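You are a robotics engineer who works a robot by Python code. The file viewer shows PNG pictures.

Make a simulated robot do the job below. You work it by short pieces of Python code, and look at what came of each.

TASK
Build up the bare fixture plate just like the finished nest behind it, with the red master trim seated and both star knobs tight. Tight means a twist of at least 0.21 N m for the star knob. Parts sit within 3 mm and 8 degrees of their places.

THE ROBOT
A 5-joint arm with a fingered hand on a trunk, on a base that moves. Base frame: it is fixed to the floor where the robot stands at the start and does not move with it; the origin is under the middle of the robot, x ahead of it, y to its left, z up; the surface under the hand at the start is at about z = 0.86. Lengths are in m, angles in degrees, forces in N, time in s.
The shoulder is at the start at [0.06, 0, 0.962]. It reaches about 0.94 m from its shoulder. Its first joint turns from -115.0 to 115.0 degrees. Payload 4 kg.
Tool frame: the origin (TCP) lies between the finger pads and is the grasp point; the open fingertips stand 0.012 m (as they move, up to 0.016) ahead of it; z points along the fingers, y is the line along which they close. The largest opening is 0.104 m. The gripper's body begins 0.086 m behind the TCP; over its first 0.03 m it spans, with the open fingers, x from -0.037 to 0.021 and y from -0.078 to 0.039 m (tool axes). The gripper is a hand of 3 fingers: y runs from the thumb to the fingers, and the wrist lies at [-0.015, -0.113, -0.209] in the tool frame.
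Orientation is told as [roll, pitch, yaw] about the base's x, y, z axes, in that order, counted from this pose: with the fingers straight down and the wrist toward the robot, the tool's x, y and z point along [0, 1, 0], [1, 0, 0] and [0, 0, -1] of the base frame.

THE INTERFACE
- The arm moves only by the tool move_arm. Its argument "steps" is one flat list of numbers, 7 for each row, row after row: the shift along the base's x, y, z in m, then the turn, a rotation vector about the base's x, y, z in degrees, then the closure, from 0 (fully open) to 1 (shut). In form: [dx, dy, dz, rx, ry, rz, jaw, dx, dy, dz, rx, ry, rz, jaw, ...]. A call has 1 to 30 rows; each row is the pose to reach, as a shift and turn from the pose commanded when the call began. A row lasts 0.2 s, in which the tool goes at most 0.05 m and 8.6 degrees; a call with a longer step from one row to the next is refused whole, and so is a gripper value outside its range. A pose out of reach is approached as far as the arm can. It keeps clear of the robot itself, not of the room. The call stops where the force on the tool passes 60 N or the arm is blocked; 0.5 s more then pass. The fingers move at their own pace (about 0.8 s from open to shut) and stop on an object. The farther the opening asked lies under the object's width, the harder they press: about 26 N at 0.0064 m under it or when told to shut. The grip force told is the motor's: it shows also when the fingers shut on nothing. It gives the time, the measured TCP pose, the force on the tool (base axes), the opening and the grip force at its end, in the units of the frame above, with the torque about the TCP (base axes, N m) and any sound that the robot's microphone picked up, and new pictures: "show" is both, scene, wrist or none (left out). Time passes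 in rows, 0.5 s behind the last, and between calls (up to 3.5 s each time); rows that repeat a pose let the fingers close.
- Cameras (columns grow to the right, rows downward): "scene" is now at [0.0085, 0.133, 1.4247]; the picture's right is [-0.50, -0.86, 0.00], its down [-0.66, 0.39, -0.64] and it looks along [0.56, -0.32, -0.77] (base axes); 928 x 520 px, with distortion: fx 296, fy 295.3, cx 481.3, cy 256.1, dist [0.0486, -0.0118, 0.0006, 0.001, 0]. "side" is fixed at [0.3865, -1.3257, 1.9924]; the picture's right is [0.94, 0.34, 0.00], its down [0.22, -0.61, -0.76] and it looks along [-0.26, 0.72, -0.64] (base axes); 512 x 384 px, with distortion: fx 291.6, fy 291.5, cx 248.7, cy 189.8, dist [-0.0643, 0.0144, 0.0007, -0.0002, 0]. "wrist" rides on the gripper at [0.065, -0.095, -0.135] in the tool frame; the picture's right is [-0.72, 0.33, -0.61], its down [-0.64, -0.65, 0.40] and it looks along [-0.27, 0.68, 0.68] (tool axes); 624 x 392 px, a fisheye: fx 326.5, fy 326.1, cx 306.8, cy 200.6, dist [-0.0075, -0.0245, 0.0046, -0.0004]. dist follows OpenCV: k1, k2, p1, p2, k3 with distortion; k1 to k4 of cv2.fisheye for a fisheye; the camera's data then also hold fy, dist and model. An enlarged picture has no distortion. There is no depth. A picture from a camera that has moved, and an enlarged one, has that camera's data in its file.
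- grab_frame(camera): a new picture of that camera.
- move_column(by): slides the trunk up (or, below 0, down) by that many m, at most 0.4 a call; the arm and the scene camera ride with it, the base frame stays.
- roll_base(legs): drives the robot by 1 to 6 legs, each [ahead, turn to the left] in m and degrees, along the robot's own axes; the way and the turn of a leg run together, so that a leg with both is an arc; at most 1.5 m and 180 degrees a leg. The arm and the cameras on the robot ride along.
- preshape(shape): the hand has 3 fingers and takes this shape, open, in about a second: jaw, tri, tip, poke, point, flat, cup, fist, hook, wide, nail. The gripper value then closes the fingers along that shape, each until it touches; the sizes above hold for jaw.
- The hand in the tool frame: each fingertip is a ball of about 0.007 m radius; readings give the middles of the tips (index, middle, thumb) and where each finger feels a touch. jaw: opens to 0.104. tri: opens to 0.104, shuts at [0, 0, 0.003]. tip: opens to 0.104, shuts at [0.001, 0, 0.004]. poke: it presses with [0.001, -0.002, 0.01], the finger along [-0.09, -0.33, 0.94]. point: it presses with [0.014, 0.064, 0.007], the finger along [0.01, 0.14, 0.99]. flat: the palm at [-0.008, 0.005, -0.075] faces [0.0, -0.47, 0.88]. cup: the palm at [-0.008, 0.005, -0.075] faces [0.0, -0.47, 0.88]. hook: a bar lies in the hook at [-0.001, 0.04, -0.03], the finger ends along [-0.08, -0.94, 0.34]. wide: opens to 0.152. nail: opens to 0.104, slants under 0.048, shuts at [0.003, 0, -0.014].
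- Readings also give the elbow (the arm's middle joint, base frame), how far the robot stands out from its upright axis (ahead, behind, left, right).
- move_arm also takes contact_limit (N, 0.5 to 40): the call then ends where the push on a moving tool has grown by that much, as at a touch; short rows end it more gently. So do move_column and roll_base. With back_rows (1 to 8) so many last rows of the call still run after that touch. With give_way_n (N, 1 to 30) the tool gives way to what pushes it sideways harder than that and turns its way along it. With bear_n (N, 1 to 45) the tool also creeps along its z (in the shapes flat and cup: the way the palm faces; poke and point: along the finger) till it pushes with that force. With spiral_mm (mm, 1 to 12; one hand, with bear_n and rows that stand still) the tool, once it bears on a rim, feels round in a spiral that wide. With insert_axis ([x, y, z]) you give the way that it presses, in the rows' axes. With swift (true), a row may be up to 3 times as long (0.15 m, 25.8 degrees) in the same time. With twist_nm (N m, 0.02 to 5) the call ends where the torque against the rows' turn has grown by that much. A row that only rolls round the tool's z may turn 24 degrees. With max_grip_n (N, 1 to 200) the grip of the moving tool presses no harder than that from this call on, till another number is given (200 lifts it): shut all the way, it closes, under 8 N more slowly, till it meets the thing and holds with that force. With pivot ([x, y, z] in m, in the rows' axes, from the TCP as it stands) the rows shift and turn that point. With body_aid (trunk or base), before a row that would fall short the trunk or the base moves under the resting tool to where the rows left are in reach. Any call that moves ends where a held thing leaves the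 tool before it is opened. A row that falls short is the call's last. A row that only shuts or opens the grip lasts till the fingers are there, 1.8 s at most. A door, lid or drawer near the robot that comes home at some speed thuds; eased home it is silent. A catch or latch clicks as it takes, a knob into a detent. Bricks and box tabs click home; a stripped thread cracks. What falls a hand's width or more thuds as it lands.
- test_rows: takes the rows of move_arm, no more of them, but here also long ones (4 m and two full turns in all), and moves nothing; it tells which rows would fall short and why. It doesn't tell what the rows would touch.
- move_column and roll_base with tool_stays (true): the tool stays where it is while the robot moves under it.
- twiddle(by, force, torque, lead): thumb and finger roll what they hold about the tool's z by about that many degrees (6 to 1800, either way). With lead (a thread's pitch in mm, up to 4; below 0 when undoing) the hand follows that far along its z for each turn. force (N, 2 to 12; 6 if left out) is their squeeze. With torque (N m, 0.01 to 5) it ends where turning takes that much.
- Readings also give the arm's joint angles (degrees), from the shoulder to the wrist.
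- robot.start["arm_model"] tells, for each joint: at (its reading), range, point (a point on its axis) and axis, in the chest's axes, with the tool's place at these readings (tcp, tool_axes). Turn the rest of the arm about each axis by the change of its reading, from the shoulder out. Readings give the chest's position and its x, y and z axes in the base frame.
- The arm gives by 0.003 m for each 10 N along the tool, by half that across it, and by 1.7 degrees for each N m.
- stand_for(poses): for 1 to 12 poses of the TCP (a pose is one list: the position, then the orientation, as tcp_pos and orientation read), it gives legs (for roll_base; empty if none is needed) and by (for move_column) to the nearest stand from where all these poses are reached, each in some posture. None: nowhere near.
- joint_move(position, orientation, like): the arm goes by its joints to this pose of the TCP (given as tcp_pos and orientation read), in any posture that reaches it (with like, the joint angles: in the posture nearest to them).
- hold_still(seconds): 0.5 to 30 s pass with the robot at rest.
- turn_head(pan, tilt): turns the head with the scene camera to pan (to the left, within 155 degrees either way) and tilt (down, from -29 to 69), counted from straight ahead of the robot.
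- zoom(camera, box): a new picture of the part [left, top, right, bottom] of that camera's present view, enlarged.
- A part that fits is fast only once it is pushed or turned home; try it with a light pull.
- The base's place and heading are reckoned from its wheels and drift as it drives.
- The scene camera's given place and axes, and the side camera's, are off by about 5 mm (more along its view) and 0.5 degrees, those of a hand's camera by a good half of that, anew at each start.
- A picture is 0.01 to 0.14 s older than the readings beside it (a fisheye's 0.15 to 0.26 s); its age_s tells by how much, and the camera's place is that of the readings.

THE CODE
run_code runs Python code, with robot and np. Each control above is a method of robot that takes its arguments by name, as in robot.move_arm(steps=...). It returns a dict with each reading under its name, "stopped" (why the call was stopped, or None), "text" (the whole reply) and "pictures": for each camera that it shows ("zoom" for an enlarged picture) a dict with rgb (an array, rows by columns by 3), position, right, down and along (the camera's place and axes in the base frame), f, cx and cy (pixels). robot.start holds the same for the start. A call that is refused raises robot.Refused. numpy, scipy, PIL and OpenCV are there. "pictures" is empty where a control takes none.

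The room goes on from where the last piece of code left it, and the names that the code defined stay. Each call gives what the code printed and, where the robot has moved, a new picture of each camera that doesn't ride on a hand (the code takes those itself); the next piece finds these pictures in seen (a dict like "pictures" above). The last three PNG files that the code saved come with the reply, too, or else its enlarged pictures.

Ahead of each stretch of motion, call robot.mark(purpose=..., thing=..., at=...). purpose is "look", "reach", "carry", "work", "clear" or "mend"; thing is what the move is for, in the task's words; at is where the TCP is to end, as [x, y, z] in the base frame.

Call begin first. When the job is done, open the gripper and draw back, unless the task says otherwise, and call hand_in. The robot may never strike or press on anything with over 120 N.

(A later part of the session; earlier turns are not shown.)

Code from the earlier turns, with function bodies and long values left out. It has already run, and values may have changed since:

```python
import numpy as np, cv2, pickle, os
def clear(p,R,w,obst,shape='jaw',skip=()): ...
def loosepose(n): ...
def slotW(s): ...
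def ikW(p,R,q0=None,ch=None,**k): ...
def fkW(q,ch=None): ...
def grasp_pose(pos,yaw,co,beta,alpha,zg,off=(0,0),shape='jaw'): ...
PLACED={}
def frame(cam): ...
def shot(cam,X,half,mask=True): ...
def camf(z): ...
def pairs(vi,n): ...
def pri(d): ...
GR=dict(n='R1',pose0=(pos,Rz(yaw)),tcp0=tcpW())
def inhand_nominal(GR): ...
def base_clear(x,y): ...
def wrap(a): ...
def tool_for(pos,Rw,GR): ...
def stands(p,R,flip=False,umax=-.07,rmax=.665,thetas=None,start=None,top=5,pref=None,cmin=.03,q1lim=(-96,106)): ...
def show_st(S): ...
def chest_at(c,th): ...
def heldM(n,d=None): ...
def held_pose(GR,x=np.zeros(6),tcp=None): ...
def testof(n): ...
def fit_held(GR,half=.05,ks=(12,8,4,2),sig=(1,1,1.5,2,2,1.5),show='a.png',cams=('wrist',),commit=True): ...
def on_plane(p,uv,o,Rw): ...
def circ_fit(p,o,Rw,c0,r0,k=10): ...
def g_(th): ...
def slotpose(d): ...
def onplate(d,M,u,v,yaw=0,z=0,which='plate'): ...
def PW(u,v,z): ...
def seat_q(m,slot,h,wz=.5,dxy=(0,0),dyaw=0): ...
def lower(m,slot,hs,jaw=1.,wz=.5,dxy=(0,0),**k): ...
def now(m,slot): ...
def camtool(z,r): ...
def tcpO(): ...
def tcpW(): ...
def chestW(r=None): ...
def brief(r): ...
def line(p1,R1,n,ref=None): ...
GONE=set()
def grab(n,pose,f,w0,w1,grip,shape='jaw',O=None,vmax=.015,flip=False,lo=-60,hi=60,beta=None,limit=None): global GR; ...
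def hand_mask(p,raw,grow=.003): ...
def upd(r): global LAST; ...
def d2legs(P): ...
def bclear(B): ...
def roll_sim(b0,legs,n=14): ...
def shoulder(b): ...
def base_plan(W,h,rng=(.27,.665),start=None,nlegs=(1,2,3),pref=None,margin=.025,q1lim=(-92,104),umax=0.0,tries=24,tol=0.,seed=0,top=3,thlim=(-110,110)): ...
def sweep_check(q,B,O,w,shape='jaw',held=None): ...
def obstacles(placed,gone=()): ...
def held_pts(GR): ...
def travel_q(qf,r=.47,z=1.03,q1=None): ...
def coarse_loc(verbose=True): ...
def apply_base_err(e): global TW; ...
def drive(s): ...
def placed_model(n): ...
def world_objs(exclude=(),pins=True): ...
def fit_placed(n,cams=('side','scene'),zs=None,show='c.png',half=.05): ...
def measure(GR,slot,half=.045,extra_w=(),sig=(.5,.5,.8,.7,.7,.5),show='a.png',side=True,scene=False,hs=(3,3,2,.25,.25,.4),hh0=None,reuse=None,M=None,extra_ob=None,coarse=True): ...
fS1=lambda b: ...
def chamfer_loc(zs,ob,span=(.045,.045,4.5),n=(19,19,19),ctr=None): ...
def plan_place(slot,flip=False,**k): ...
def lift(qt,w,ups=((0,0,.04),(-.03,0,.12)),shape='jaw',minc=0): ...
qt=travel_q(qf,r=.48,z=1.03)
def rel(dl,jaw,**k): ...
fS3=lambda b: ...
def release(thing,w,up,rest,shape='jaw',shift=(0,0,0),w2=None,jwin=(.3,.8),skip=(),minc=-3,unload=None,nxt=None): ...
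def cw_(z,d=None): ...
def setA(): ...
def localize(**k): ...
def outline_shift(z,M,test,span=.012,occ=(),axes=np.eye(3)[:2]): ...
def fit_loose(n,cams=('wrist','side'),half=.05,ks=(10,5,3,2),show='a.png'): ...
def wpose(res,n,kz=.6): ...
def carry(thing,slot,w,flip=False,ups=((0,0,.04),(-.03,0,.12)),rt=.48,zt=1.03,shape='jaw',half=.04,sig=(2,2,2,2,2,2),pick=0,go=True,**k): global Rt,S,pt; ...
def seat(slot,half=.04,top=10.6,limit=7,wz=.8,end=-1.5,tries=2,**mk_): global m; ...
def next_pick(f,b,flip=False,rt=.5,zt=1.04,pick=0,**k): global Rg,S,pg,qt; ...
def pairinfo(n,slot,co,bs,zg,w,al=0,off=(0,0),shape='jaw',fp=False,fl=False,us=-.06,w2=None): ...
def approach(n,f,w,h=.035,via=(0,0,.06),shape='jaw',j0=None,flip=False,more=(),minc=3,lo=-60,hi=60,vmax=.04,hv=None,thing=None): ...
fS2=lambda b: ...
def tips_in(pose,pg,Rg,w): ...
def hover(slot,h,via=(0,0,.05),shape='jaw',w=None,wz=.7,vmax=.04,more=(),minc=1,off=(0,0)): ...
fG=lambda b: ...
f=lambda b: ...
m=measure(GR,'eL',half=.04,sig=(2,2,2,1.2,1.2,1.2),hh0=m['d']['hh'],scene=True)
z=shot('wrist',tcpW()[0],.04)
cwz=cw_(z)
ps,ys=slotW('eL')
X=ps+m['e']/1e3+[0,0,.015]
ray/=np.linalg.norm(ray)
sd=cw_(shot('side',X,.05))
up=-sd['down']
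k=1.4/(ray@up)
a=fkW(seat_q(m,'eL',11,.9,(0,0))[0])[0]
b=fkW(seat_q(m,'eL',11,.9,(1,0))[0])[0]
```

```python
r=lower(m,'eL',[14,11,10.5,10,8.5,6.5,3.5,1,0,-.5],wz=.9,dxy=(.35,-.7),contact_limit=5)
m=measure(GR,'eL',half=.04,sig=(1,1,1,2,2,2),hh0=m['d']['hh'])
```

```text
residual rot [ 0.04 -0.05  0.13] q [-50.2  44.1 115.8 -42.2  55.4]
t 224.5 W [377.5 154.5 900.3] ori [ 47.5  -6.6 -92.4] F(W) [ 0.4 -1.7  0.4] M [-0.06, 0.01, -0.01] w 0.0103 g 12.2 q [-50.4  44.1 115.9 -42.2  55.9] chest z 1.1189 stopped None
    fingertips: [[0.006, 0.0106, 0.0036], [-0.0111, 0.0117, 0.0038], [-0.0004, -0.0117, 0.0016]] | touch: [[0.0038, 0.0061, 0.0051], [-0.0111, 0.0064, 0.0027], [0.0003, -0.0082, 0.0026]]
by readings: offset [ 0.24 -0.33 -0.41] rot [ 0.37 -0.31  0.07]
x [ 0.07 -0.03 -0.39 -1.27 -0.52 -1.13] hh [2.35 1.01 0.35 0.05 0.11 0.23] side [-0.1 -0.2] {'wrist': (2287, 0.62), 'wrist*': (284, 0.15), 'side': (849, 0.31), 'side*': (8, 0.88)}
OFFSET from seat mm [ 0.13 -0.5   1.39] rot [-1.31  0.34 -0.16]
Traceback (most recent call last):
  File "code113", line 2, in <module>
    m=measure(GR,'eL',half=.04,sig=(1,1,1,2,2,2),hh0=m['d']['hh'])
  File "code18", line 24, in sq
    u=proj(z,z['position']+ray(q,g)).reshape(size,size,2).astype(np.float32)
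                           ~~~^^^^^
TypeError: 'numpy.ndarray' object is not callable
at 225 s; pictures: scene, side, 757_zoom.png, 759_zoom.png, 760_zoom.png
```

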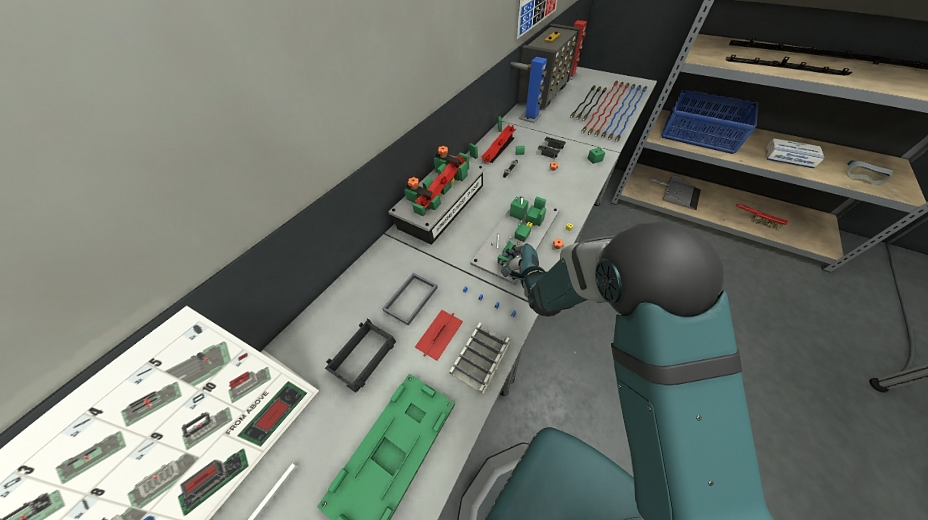

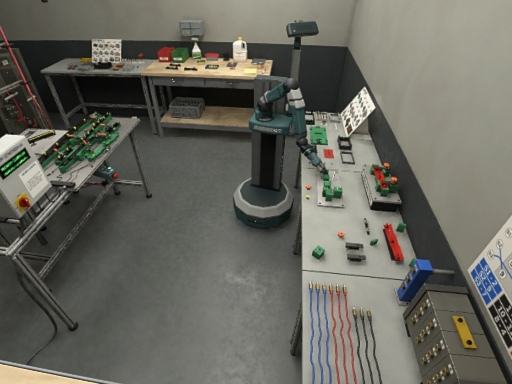

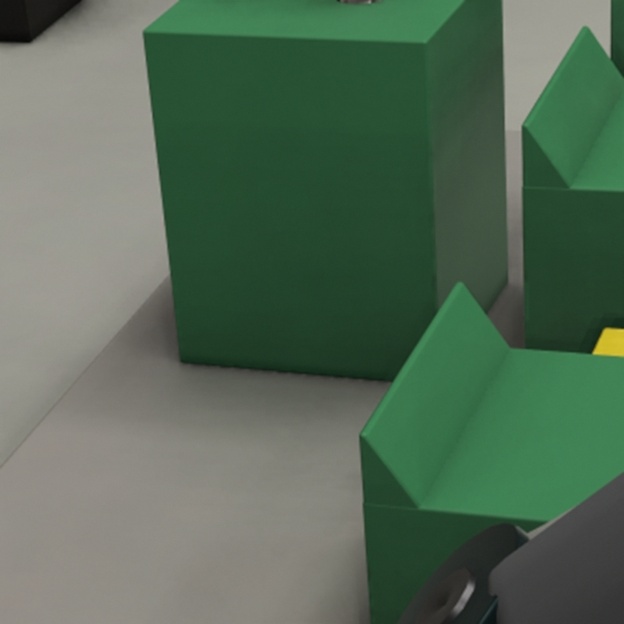

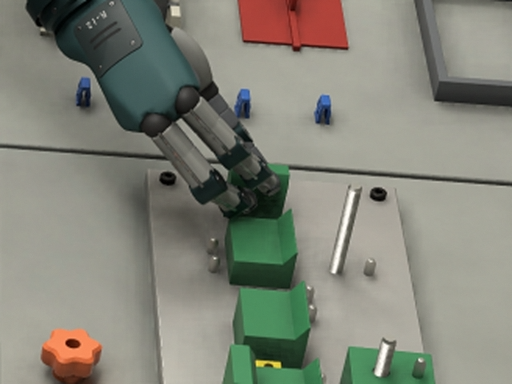

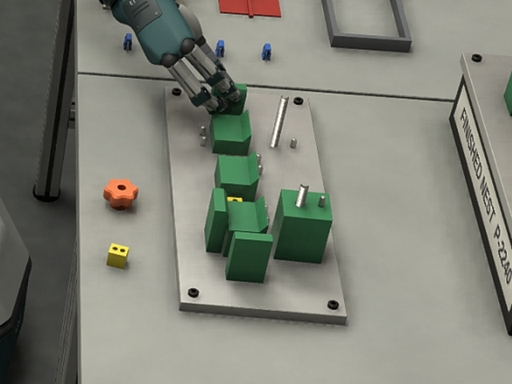

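```python
import linecache,re
names={}
for k_,v_ in linecache.cache.items():
    if k_.startswith('code') and len(v_)>2:
        for i_,l_ in enumerate(v_[2]):
            mm=re.match(r'def (\w+)\(',l_) or re.match(r'(\w+)\s*=\s*lambda',l_)
            if mm: names.setdefault(mm.group(1),[]).append((k_,i_))
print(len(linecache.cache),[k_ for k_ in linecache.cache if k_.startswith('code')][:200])
print({n_:v_ for n_,v_ in names.items() if not callable(globals().get(n_))})
```

```text
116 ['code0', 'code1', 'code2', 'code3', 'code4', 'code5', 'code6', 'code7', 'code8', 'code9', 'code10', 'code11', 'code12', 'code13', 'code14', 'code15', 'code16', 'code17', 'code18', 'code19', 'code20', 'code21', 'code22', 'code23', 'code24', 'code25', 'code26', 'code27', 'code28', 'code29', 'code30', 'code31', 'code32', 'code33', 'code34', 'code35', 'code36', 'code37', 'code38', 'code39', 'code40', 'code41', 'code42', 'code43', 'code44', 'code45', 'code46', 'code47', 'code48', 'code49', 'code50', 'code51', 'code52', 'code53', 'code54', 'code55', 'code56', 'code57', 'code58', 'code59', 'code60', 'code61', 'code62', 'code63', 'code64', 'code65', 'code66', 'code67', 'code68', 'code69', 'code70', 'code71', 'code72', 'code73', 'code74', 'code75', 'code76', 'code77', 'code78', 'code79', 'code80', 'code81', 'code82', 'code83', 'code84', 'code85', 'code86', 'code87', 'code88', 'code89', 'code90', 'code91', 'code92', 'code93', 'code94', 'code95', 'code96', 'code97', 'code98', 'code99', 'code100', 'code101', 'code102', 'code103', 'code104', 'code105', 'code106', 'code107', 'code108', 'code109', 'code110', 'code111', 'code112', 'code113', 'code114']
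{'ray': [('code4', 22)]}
at 225 s; pictures: none, as the robot has not moved
```

```python
import ast
def src(name,which=-1):
    out=[]
    for i_ in range(400):
        k_='code%d'%i_
        if k_ not in linecache.cache: continue
        t_=''.join(linecache.cache[k_][2])
        try: tr=ast.parse(t_)
        except Exception: continue
        for nd in tr.body:
            if (isinstance(nd,ast.FunctionDef) and nd.name==name) or (isinstance(nd,ast.Assign) and any(isinstance(t,ast.Name) and t.id==name for t in nd.targets)):
                out.append(ast.get_source_segment(t_,nd))
    return out[which] if out else None
s_=src('ray',0); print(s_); exec(s_)
for n_ in ['measure','fit_held','seat_q','now','grasp_pose','solve_beta','world_objs','heldM','shape','testof','loosepose','slotW','tool_for','held_pts','inhand_nominal']: print(src(n_))
```

```text
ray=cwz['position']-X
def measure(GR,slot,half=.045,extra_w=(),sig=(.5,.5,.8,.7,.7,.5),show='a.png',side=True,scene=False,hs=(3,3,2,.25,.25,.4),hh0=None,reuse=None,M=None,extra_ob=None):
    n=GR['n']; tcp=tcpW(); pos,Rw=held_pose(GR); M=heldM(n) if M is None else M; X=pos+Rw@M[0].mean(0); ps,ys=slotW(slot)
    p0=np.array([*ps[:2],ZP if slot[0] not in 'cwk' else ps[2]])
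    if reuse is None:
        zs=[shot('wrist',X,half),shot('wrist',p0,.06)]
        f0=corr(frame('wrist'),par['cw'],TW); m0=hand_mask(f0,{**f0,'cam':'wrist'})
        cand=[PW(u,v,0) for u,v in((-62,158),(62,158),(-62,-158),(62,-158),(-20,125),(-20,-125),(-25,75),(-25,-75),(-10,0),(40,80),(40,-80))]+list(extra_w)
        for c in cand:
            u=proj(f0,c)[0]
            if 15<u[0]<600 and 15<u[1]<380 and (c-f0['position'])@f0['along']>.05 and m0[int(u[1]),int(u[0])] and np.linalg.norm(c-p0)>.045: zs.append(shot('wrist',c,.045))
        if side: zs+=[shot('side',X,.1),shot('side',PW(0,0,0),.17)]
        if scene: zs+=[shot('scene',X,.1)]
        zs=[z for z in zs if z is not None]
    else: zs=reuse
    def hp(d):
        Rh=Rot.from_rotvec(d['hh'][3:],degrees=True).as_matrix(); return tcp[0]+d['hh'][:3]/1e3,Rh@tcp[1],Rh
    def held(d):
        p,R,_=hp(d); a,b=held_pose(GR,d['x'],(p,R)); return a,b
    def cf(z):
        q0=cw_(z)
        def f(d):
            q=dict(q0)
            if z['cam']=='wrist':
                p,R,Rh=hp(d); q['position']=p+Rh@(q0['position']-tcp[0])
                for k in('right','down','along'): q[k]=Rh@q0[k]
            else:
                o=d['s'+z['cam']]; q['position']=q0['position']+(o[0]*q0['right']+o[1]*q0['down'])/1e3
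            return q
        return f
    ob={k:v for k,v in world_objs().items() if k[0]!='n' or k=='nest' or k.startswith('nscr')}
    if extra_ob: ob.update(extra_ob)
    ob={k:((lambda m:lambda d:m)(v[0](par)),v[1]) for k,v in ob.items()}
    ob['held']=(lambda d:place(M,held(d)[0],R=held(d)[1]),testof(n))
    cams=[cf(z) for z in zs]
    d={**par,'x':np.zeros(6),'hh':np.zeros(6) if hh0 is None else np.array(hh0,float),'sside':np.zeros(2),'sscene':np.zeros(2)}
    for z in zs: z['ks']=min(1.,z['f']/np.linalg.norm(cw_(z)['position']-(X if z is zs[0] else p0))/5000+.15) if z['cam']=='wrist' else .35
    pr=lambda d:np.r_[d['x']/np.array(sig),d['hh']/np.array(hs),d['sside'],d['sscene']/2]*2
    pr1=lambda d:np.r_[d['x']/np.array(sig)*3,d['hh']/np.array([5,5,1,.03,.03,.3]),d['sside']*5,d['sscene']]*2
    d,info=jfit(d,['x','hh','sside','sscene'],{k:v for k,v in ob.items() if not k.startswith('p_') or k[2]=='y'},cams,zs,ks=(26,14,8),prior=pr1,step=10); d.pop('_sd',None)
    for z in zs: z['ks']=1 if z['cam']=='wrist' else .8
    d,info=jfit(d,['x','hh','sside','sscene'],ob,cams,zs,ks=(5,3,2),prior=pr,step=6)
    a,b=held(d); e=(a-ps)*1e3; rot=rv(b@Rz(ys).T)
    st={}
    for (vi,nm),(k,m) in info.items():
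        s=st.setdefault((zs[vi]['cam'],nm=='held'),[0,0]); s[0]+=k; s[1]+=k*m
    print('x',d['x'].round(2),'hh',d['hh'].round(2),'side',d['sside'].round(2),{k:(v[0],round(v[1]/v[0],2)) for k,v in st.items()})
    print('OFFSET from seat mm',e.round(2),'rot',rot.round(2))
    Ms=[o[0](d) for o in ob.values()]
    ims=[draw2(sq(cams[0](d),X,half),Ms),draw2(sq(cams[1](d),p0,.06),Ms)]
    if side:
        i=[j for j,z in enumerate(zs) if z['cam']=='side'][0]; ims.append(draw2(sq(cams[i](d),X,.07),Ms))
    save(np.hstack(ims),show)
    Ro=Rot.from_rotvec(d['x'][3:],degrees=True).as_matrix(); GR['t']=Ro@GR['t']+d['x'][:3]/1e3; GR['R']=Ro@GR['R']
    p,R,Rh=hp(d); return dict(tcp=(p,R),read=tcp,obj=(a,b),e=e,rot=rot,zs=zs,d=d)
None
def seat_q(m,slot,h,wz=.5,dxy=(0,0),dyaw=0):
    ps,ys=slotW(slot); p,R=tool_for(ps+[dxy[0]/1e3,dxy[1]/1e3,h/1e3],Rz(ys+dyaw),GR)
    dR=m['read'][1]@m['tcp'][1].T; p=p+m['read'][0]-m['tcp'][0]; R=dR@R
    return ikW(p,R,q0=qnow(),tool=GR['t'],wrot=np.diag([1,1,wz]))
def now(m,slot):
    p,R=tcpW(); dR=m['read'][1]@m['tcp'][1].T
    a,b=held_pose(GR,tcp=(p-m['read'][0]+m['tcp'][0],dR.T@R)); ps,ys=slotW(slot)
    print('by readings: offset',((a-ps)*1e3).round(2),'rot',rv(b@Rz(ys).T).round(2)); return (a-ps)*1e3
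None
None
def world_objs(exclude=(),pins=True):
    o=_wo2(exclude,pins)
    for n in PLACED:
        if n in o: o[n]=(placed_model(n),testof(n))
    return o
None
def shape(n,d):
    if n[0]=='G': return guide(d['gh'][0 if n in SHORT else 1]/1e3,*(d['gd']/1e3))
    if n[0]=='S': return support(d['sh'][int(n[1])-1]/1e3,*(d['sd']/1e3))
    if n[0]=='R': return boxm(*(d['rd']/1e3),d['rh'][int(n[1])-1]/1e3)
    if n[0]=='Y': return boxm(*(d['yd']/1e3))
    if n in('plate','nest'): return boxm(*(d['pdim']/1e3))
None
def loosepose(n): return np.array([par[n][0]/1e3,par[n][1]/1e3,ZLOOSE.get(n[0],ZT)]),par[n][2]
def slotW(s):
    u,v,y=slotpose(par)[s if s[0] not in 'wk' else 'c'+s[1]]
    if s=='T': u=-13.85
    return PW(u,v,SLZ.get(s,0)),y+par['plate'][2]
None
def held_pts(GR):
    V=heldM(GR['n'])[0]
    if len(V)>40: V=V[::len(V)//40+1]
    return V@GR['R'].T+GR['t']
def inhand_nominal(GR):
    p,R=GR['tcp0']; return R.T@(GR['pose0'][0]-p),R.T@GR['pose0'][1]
at 225 s; pictures: none, as the robot has not moved
```

```python
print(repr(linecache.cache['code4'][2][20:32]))
bad=[]
for i_ in range(400):
    k_='code%d'%i_
    if k_ in linecache.cache:
        try: ast.parse(''.join(linecache.cache[k_][2]))
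        except Exception as e: bad.append((k_,str(e)[:50]))
print(bad)
print({n_:v_[-1] for n_,v_ in names.items()})
```

```text
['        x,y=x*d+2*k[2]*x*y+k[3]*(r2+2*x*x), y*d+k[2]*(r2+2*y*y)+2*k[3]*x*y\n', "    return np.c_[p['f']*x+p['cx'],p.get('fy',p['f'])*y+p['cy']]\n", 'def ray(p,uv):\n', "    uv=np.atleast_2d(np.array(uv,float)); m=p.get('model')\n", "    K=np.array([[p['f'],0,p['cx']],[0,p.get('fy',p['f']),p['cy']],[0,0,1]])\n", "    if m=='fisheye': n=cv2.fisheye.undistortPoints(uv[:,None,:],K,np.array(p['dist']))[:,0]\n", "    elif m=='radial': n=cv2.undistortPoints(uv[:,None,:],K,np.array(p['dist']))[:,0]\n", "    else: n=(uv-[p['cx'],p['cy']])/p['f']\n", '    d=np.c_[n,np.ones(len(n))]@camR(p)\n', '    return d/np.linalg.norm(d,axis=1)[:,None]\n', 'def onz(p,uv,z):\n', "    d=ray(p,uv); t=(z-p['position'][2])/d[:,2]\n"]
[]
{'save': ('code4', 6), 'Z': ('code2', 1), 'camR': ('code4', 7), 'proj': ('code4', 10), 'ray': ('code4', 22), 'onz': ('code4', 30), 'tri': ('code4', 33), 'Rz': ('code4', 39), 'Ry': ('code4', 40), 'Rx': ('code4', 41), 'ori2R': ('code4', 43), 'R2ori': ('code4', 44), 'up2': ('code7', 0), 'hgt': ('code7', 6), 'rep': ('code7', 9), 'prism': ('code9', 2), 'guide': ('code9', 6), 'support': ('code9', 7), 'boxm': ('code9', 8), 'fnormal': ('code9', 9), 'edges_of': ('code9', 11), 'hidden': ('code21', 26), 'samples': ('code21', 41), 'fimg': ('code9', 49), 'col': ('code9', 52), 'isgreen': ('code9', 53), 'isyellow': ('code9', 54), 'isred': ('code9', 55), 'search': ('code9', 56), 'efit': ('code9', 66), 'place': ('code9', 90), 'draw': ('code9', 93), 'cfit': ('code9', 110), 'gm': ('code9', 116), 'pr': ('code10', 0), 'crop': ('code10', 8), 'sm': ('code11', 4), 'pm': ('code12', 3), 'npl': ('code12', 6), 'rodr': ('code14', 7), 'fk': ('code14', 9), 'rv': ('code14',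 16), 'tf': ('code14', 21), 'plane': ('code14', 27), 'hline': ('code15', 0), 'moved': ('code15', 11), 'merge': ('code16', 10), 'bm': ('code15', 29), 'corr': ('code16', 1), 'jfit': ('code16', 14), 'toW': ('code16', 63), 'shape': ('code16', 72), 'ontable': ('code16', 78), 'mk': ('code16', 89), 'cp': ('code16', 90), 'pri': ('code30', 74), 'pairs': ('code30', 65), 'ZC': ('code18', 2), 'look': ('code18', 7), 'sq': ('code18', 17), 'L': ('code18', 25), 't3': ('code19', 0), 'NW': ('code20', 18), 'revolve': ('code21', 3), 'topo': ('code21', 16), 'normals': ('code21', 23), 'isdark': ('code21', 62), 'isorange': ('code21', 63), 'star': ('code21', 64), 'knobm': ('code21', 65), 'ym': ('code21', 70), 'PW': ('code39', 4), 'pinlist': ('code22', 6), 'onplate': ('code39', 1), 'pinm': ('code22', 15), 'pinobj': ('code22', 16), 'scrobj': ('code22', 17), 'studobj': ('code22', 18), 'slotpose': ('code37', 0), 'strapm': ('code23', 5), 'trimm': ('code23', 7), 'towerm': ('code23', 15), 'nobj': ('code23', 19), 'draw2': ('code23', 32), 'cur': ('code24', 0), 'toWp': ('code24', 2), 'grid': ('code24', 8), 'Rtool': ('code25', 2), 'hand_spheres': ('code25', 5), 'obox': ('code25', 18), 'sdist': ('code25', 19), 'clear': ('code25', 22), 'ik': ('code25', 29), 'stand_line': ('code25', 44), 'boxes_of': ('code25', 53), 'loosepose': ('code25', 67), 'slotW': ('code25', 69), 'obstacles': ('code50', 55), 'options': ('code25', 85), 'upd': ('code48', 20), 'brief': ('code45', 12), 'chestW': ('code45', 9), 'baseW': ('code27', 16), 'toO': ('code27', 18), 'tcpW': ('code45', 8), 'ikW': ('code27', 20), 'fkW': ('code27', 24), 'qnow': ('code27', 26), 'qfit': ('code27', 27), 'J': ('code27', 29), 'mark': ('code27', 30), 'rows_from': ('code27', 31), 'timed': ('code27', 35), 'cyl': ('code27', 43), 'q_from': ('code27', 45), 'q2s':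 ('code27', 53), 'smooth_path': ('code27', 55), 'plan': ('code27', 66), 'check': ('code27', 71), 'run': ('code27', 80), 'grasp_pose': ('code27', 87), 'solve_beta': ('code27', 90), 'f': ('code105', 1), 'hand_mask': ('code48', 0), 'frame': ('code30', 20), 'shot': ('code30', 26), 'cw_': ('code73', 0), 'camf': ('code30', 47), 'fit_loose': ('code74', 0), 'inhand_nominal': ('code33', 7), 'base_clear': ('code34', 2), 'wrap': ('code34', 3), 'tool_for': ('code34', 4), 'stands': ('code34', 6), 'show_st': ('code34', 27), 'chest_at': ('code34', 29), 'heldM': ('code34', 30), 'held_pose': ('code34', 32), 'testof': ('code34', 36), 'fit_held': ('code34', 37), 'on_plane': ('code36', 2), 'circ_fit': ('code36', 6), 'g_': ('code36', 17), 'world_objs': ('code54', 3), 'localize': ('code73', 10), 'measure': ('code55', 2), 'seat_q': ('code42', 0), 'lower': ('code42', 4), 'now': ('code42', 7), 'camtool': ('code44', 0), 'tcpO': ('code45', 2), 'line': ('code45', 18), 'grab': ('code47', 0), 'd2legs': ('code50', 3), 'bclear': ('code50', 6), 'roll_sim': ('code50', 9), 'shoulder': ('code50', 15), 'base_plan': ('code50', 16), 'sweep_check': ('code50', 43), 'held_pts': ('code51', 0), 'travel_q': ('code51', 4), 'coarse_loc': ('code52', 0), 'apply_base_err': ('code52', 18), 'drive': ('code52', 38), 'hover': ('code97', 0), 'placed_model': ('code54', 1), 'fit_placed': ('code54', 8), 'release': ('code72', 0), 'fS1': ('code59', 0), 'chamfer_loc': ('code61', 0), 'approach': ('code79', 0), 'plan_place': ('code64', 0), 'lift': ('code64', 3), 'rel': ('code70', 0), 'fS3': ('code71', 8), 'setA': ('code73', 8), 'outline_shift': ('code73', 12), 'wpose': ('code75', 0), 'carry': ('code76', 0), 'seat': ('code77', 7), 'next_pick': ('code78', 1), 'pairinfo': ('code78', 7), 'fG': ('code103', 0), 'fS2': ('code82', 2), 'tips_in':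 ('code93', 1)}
at 225 s; pictures: none, as the robot has not moved
```

```python
def src(name,which=-1):
    out=[]
    for i_ in range(600):
        k_='code%d'%i_
        if k_ not in linecache.cache: continue
        L_=linecache.cache[k_][2]
        for j_,l_ in enumerate(L_):
            if re.match(r'def %s\('%name,l_) or re.match(r'%s\s*=\s*lambda'%name,l_):
                e_=j_+1
                while e_<len(L_) and L_[e_].startswith((' ','\t')): e_+=1
                out.append(''.join(L_[j_:e_]))
    return out[which] if out else None
exec(src('ray',0)); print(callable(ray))
for n_ in ['fit_held','grasp_pose','solve_beta','heldM','testof','tool_for','held_pose','obstacles','boxes_of','hand_spheres','clear','strapm','trimm','towerm','knobm','nobj','placed_model','pairinfo','jfit','search']: print(src(n_))
print(src('world_objs',0))
```

```text
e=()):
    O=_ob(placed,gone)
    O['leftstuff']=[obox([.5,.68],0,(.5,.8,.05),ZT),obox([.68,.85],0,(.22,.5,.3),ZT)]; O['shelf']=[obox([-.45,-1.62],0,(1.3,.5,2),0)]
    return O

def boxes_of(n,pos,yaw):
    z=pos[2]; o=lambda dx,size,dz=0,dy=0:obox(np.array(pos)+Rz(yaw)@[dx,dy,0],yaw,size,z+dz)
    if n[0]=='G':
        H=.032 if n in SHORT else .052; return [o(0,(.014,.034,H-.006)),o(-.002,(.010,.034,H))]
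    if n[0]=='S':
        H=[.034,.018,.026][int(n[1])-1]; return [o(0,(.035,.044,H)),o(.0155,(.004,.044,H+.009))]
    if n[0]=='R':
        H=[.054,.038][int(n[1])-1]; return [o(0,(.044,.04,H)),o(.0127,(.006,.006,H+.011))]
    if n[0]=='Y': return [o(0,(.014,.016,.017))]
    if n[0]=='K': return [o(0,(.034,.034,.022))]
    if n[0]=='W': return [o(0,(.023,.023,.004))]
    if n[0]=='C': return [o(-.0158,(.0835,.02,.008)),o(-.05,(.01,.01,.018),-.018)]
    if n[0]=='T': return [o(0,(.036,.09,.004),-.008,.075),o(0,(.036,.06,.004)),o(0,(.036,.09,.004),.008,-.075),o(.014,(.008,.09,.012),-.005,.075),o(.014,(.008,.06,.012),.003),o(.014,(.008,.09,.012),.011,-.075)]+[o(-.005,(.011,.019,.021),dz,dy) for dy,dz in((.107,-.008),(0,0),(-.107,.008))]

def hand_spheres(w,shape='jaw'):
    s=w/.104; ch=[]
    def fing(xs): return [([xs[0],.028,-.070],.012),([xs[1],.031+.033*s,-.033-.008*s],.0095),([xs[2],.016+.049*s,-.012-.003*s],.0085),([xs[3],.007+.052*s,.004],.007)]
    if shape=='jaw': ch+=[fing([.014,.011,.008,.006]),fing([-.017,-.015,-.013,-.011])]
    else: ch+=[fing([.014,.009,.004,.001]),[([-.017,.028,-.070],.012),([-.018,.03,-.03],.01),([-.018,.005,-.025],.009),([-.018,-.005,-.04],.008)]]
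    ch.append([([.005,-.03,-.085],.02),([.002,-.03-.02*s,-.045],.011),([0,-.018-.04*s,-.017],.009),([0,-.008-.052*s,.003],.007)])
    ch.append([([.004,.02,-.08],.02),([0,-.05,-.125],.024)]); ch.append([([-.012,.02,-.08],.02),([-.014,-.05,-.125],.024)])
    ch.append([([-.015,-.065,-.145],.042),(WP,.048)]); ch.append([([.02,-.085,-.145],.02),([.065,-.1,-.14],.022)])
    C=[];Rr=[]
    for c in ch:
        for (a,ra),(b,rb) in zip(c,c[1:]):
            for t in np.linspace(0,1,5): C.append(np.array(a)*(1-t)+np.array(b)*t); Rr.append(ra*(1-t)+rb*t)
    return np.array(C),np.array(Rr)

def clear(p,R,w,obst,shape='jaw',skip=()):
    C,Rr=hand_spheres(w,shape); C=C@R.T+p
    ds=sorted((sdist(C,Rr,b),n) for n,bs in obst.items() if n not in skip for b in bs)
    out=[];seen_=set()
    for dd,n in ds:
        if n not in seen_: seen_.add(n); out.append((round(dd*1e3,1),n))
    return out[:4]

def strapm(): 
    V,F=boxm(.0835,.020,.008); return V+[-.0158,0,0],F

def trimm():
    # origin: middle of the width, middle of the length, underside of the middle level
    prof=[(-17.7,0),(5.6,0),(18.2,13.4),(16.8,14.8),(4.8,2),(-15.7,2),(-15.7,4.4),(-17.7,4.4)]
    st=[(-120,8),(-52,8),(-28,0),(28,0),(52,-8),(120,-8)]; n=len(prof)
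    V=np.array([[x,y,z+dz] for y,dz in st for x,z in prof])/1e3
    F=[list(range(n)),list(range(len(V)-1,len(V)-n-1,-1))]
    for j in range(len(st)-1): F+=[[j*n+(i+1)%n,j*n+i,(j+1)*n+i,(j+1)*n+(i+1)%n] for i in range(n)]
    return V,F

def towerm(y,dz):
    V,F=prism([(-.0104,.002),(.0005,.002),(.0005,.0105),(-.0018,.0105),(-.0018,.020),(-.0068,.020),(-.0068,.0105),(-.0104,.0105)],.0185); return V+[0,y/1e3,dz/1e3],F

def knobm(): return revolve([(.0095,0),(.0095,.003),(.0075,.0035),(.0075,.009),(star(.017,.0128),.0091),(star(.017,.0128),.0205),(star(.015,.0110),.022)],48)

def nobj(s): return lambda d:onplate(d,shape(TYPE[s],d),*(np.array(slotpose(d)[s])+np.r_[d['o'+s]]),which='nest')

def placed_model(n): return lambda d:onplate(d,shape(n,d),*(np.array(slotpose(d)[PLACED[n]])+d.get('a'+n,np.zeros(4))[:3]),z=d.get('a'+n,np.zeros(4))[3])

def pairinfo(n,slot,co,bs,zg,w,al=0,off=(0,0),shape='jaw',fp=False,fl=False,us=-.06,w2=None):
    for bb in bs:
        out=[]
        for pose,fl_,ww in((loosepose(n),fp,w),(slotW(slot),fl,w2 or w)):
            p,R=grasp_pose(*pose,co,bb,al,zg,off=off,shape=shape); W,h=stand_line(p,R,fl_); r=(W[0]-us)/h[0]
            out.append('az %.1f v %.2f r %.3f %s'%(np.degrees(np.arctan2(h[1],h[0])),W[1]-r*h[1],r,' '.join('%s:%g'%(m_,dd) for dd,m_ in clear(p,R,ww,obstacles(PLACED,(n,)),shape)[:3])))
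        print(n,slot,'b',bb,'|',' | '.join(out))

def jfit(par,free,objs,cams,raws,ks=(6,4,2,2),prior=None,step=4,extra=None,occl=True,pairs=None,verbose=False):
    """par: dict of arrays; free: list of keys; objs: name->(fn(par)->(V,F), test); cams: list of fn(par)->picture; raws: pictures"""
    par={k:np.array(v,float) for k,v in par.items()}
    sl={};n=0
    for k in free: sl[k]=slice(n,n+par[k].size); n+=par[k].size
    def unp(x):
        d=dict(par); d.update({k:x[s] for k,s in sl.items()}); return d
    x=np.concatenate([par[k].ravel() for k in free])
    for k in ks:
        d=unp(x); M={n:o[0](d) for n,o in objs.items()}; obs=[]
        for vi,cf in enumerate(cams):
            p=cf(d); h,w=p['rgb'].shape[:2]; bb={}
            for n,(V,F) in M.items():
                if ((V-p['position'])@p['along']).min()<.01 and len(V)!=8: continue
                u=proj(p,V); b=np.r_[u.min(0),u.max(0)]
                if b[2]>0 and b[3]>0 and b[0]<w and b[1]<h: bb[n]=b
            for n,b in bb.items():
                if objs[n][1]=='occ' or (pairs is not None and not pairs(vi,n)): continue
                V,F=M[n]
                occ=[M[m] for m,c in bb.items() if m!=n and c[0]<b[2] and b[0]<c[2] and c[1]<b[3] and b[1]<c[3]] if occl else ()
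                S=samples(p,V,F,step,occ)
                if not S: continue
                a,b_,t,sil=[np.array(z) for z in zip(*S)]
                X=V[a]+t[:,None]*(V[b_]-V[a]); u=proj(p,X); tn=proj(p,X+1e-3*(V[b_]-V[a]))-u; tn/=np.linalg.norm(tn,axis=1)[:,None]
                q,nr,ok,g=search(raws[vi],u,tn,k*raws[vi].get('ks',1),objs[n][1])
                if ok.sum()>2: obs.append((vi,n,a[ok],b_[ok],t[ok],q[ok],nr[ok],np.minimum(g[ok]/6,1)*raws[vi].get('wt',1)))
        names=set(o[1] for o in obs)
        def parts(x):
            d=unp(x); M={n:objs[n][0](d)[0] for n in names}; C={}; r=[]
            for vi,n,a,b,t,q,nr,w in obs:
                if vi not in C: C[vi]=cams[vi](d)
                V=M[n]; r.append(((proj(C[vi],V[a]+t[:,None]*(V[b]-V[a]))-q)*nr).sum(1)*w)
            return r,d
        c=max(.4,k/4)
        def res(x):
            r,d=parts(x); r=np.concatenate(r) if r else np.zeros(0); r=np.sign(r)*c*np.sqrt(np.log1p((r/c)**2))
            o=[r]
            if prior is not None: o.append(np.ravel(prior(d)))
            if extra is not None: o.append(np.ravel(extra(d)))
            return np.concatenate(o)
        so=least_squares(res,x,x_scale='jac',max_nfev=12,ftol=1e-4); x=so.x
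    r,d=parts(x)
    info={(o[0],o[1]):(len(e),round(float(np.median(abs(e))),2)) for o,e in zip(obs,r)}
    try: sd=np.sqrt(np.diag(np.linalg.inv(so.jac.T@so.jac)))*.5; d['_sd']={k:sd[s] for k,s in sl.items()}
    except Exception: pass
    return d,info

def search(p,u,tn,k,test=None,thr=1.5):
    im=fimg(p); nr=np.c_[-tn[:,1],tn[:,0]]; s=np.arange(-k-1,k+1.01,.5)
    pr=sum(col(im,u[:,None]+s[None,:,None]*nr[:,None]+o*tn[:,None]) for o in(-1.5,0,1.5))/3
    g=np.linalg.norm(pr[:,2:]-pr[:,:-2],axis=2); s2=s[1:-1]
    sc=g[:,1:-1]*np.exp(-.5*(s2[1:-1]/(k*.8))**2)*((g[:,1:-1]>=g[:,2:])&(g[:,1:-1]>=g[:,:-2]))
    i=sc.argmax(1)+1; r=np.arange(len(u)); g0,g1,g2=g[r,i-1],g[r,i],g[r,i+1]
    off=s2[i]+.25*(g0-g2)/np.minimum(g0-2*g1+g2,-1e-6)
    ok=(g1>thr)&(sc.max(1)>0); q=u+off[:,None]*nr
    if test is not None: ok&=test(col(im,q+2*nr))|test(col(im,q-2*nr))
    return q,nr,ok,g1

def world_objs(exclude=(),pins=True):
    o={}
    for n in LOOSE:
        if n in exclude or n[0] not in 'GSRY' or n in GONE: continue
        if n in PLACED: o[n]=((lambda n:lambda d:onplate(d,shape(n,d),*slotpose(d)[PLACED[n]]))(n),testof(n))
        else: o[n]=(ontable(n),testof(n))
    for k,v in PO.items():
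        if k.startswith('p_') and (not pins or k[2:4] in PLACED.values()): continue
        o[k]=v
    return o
at 225 s; pictures: none, as the robot has not moved
```

```python
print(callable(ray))
for n_ in ['fit_held','grasp_pose','solve_beta','heldM','testof','tool_for','held_pose','Rtool','stand_line']: print(src(n_))
print(src('obstacles',0))
m=measure(GR,'eL',half=.04,sig=(1,1,1,2,2,2),hh0=[2.35,1.01,.35,.05,.11,.23])
```

```text
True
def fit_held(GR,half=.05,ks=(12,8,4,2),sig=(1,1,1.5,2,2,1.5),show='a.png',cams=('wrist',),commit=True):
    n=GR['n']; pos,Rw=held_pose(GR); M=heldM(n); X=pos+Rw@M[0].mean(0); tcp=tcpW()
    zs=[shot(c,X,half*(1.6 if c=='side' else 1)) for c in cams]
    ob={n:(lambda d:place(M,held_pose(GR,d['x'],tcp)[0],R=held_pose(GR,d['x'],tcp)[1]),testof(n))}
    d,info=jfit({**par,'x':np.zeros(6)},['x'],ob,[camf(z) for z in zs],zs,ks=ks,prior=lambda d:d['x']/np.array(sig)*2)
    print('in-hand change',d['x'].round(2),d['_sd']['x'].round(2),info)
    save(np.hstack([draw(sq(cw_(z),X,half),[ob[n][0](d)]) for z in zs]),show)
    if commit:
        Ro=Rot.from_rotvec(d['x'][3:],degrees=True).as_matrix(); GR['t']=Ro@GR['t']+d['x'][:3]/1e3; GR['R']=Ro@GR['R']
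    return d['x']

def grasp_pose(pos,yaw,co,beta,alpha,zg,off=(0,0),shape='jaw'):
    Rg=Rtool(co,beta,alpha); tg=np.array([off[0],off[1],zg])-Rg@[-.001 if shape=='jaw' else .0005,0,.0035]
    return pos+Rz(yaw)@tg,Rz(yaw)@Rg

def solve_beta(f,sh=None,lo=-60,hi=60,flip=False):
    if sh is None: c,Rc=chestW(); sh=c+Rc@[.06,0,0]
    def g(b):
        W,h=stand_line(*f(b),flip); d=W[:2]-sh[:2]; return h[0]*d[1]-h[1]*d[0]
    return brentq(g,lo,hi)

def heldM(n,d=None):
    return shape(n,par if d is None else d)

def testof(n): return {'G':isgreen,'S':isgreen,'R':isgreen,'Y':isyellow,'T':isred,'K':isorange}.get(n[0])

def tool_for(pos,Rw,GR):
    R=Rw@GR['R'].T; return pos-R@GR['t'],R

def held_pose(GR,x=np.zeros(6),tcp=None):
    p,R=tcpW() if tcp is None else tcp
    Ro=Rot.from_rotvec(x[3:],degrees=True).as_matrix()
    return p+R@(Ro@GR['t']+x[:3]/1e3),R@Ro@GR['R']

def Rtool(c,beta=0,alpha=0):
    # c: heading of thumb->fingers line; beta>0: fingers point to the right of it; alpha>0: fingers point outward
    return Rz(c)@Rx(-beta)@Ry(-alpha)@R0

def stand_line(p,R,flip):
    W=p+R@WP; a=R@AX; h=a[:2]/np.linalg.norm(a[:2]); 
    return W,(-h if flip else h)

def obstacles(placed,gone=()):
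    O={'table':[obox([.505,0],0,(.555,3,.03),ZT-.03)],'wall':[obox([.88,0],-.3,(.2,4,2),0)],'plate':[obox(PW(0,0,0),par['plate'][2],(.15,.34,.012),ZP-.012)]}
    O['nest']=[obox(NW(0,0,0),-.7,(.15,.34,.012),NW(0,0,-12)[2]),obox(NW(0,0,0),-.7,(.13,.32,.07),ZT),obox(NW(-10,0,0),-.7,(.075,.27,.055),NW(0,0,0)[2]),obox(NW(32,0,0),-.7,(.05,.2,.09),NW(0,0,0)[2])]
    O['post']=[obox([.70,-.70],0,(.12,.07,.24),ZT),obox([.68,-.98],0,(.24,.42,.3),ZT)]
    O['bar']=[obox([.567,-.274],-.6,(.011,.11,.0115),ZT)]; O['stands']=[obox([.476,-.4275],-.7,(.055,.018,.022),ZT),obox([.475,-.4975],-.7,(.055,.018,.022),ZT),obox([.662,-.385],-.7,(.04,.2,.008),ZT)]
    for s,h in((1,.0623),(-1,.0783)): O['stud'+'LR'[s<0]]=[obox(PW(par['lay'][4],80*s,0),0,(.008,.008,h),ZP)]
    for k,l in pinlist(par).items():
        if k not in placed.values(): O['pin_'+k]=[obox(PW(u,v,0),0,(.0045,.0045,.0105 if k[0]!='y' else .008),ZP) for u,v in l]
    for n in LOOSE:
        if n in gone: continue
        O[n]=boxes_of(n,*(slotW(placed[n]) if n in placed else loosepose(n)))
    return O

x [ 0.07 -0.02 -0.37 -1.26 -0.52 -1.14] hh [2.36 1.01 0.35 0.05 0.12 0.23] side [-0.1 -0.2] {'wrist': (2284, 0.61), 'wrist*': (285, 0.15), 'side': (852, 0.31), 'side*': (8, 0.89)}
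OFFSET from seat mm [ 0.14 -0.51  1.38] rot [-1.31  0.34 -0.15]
at 225 s; pictures: a.png
```

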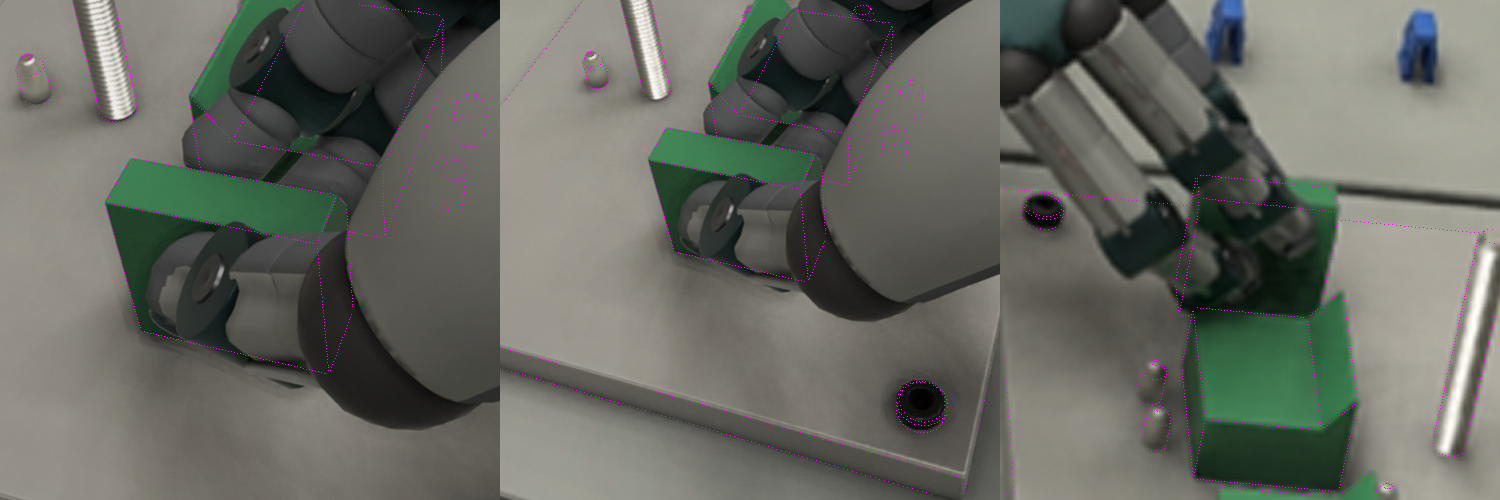

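```python
PLACED['G2']='eL'
pairinfo('G4','fL',180,(-30,-25,-20,-15,-10),.0245,.02,fl=True,w2=.0136)
for us in (-.06,-.12): pairinfo('G4','fL',180,(-22,-20,-18),.0245,.02,fl=True,w2=.0136,us=us)
p,R=tcpW()
for w,sh in ((.0125,0),(.018,0),(.018,.002),(.02,.003)): print(w,sh,clear(p+[0,sh,0],R,w,obstacles(PLACED,GONE),'jaw'))
```

```text
G4 fL b -30 | az -23.7 v -0.15 r 0.523 table:12.1 bar:39.7 stands:44.7 | az 32.8 v -0.12 r 0.632 S2:0.4 pin_fL:7.4 plate:12.1
G4 fL b -25 | az -28.0 v -0.09 r 0.557 table:12.8 bar:39.6 stands:44.3 | az 28.6 v -0.08 r 0.605 S2:0.4 pin_fL:7.8 plate:12.8
G4 fL b -20 | az -32.9 v -0.01 r 0.602 table:13.6 bar:39.6 stands:43.9 | az 23.7 v -0.04 r 0.580 S2:0.3 pin_fL:8.3 plate:13.6
G4 fL b -15 | az -38.4 v 0.08 r 0.664 table:14.4 bar:39.5 stands:43.6 | az 18.2 v -0.00 r 0.559 S2:0.2 pin_fL:8.9 plate:14.4
G4 fL b -10 | az -44.3 v 0.20 r 0.749 table:15.3 bar:39.4 stands:43.3 | az 12.3 v 0.04 r 0.543 S2:0.2 pin_fL:9.5 plate:15.3
G4 fL b -22 | az -30.9 v -0.04 r 0.583 table:13.3 bar:39.6 stands:44 | az 25.7 v -0.06 r 0.589 S2:0.3 pin_fL:8.1 plate:13.3
G4 fL b -20 | az -32.9 v -0.01 r 0.602 table:13.6 bar:39.6 stands:43.9 | az 23.7 v -0.04 r 0.580 S2:0.3 pin_fL:8.3 plate:13.6
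G4 fL b -18 | az -35.0 v 0.02 r 0.625 table:13.9 bar:39.5 stands:43.8 | az 21.6 v -0.03 r 0.571 S2:0.3 pin_fL:8.6 plate:13.9
G4 fL b -22 | az -30.9 v -0.01 r 0.653 table:13.3 bar:39.6 stands:44 | az 25.7 v -0.09 r 0.656 S2:0.3 pin_fL:8.1 plate:13.3
G4 fL b -20 | az -32.9 v 0.03 r 0.674 table:13.6 bar:39.6 stands:43.9 | az 23.7 v -0.07 r 0.645 S2:0.3 pin_fL:8.3 plate:13.6
G4 fL b -18 | az -35.0 v 0.06 r 0.698 table:13.9 bar:39.5 stands:43.8 | az 21.6 v -0.05 r 0.635 S2:0.3 pin_fL:8.6 plate:13.9
0.0125 0 [(np.float64(1.9), 'S2'), (np.float64(11.1), 'plate'), (np.float64(15.1), 'pin_fL'), (np.float64(23.2), 'table')]
0.018 0 [(np.float64(0.1), 'S2'), (np.float64(11.4), 'plate'), (np.float64(13.5), 'pin_fL'), (np.float64(23.5), 'table')]
0.018 0.002 [(np.float64(1.6), 'S2'), (np.float64(11.4), 'plate'), (np.float64(14.9), 'pin_fL'), (np.float64(23.5), 'table')]
0.02 0.003 [(np.float64(1.7), 'S2'), (np.float64(11.5), 'plate'), (np.float64(15.0), 'pin_fL'), (np.float64(23.6), 'table')]
at 225 s; pictures: none, as the robot has not moved
```

```python
fG=lambda b:grasp_pose(*loosepose('G4'),180,b,0,.0245)
s=next_pick(fG,-23.5,rng=(.5,.6),nlegs=(1,2,3),margin=.02,umax=0.,q1lim=(-30,100),pref=lambda b,r:.0,rt=.5)
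ch=chest_at(s['b'][:2],s['b'][2])
pp,Rp=grasp_pose(*slotW('fL'),180,-23.5,0,.0245)
for q0 in ([-80,50,80,60,-150],[-80,50,80,60,150],[-80,50,80,90,-30]):
    q,e,rr=ikW(pp,Rp,ch=ch,q0=np.array(q0,float)); print(q.round(1),round(e*1e3,2),rr.round(2))
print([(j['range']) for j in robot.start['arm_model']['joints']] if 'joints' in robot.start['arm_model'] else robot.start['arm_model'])
print(src('ikW'),src('ik'),src('travel_q'),src('plan'),src('check'))
```

```text
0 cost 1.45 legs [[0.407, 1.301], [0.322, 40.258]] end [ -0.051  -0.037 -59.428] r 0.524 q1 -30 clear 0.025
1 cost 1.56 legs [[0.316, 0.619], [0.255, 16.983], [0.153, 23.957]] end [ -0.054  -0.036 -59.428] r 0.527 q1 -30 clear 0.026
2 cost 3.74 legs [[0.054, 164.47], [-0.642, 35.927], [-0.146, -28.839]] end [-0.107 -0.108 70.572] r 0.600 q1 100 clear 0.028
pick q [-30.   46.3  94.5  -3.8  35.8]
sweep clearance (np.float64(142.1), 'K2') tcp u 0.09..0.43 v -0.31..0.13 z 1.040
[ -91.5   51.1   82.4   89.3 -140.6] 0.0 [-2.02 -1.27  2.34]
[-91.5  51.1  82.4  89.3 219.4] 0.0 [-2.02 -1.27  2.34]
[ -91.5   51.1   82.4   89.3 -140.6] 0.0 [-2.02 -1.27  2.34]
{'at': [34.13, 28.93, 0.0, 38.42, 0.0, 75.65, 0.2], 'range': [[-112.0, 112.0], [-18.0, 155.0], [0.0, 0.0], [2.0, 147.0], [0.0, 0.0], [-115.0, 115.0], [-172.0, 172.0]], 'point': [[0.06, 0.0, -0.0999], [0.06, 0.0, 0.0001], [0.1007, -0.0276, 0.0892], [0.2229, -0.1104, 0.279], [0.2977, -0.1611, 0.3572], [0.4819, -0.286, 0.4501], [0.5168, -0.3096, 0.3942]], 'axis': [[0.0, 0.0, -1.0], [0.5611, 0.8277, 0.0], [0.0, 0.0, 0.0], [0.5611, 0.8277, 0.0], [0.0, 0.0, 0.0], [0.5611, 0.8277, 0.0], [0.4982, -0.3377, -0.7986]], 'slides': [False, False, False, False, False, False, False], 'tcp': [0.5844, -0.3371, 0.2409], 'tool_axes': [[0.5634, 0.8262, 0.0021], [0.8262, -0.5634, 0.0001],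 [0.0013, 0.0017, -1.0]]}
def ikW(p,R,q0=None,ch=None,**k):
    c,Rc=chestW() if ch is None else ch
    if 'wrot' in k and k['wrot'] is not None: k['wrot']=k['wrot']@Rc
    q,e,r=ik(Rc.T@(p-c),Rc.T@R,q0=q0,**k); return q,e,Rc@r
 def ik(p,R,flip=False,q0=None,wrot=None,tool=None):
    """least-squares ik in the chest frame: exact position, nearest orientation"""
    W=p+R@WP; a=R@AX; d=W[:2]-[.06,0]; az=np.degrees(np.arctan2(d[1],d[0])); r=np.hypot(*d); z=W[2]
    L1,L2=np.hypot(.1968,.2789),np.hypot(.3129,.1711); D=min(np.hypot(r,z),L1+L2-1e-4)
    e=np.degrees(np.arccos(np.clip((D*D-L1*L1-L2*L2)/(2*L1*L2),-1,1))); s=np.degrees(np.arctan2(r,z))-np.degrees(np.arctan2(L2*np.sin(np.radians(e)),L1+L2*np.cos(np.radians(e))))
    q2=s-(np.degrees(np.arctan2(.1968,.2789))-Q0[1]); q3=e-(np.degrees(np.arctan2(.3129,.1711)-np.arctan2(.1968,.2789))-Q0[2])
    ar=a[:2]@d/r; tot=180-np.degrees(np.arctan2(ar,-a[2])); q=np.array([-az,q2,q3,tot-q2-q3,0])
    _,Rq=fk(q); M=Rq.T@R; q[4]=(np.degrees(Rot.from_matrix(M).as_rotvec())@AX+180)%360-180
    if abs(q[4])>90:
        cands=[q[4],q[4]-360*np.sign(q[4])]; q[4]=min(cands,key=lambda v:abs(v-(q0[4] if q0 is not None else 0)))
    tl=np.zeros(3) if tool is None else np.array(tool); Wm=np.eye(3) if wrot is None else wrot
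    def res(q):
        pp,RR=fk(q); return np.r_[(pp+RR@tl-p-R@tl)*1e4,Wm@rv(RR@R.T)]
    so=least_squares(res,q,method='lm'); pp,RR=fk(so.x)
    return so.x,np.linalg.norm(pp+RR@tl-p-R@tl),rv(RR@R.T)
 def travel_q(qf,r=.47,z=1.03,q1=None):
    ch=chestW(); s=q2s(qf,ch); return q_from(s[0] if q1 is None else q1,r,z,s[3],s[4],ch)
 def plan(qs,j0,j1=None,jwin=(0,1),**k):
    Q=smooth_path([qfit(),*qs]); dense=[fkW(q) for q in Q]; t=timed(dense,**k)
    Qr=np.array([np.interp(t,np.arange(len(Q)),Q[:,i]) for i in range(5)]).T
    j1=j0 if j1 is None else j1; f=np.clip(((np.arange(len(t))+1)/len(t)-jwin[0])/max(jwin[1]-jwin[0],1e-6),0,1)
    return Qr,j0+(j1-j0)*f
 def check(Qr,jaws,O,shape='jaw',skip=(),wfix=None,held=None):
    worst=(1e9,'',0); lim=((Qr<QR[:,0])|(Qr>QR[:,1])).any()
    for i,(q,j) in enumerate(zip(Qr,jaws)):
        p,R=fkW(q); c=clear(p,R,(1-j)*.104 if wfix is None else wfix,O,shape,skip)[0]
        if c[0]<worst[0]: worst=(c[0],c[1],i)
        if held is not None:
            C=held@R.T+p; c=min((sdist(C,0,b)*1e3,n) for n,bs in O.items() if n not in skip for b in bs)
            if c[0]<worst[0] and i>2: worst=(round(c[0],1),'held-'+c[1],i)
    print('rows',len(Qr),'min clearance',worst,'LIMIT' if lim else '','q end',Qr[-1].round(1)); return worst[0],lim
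at 225 s; pictures: none, as the robot has not moved
```

```python
s=next_pick(fG,-20.5,rng=(.565,.6),nlegs=(2,),margin=.02,umax=0.,q1lim=(-33,100),pref=lambda b,r:.0,rt=.5)
ch=chest_at(s['b'][:2],s['b'][2]); pp,Rp=grasp_pose(*slotW('fL'),180,-20.5,0,.0245)
q,e,rr=ikW(pp,Rp,ch=ch,q0=np.array([-80,50,80,60,-150.])); print(q.round(1),round(e*1e3,2),rr.round(2))
r=release('short end stop',.018,(0,.002,.04),[qt],shift=(0,.001,0),w2=.032,jwin=(.4,.9),skip=('G2',))
fit_placed('G2')
```

```text
0 cost 1.33 legs [[0.417, 0.996], [0.237, 34.603]] end [ -0.081   0.031 -65.388] r 0.593 q1 -33 clear 0.025
pick q [-33.   55.1  75.5   7.8  31.8]
sweep clearance (np.float64(144.1), 'K2') tcp u 0.10..0.38 v -0.28..0.13 z 1.040
[ -87.    50.4   82.5   88.7 -150.1] 0.0 [ 1.18  0.47 -1.21]
rows 9 min clearance (np.float64(27.3), 'S2', 0)  q end [-33.    7.1 127.1   4.2  31.8]
t 227.2 W [ 168.3  163.4 1039. ] ori [ 20.5  -0.1 -92.8] F(W) [0.3 0.2 0.7] M [-0.04, 0.02, -0.01] w 0.0318 g 0.0 q [-33.    7.1 127.3   3.9  31.8] chest z 1.1189 stopped None
    fingertips: [[0.0064, 0.0233, 0.0035], [-0.0115, 0.0234, 0.0041], [-0.0017, -0.024, 0.0032]]
G2 in eL du,dv,dyaw,dz [-0.74  1.13 -0.01  1.89] sd [0.07 0.13 0.21 0.19] {'side': (24, 0.79), 'scene': (89, 0.14)}
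at 227 s; pictures: scene, side, c.png
```

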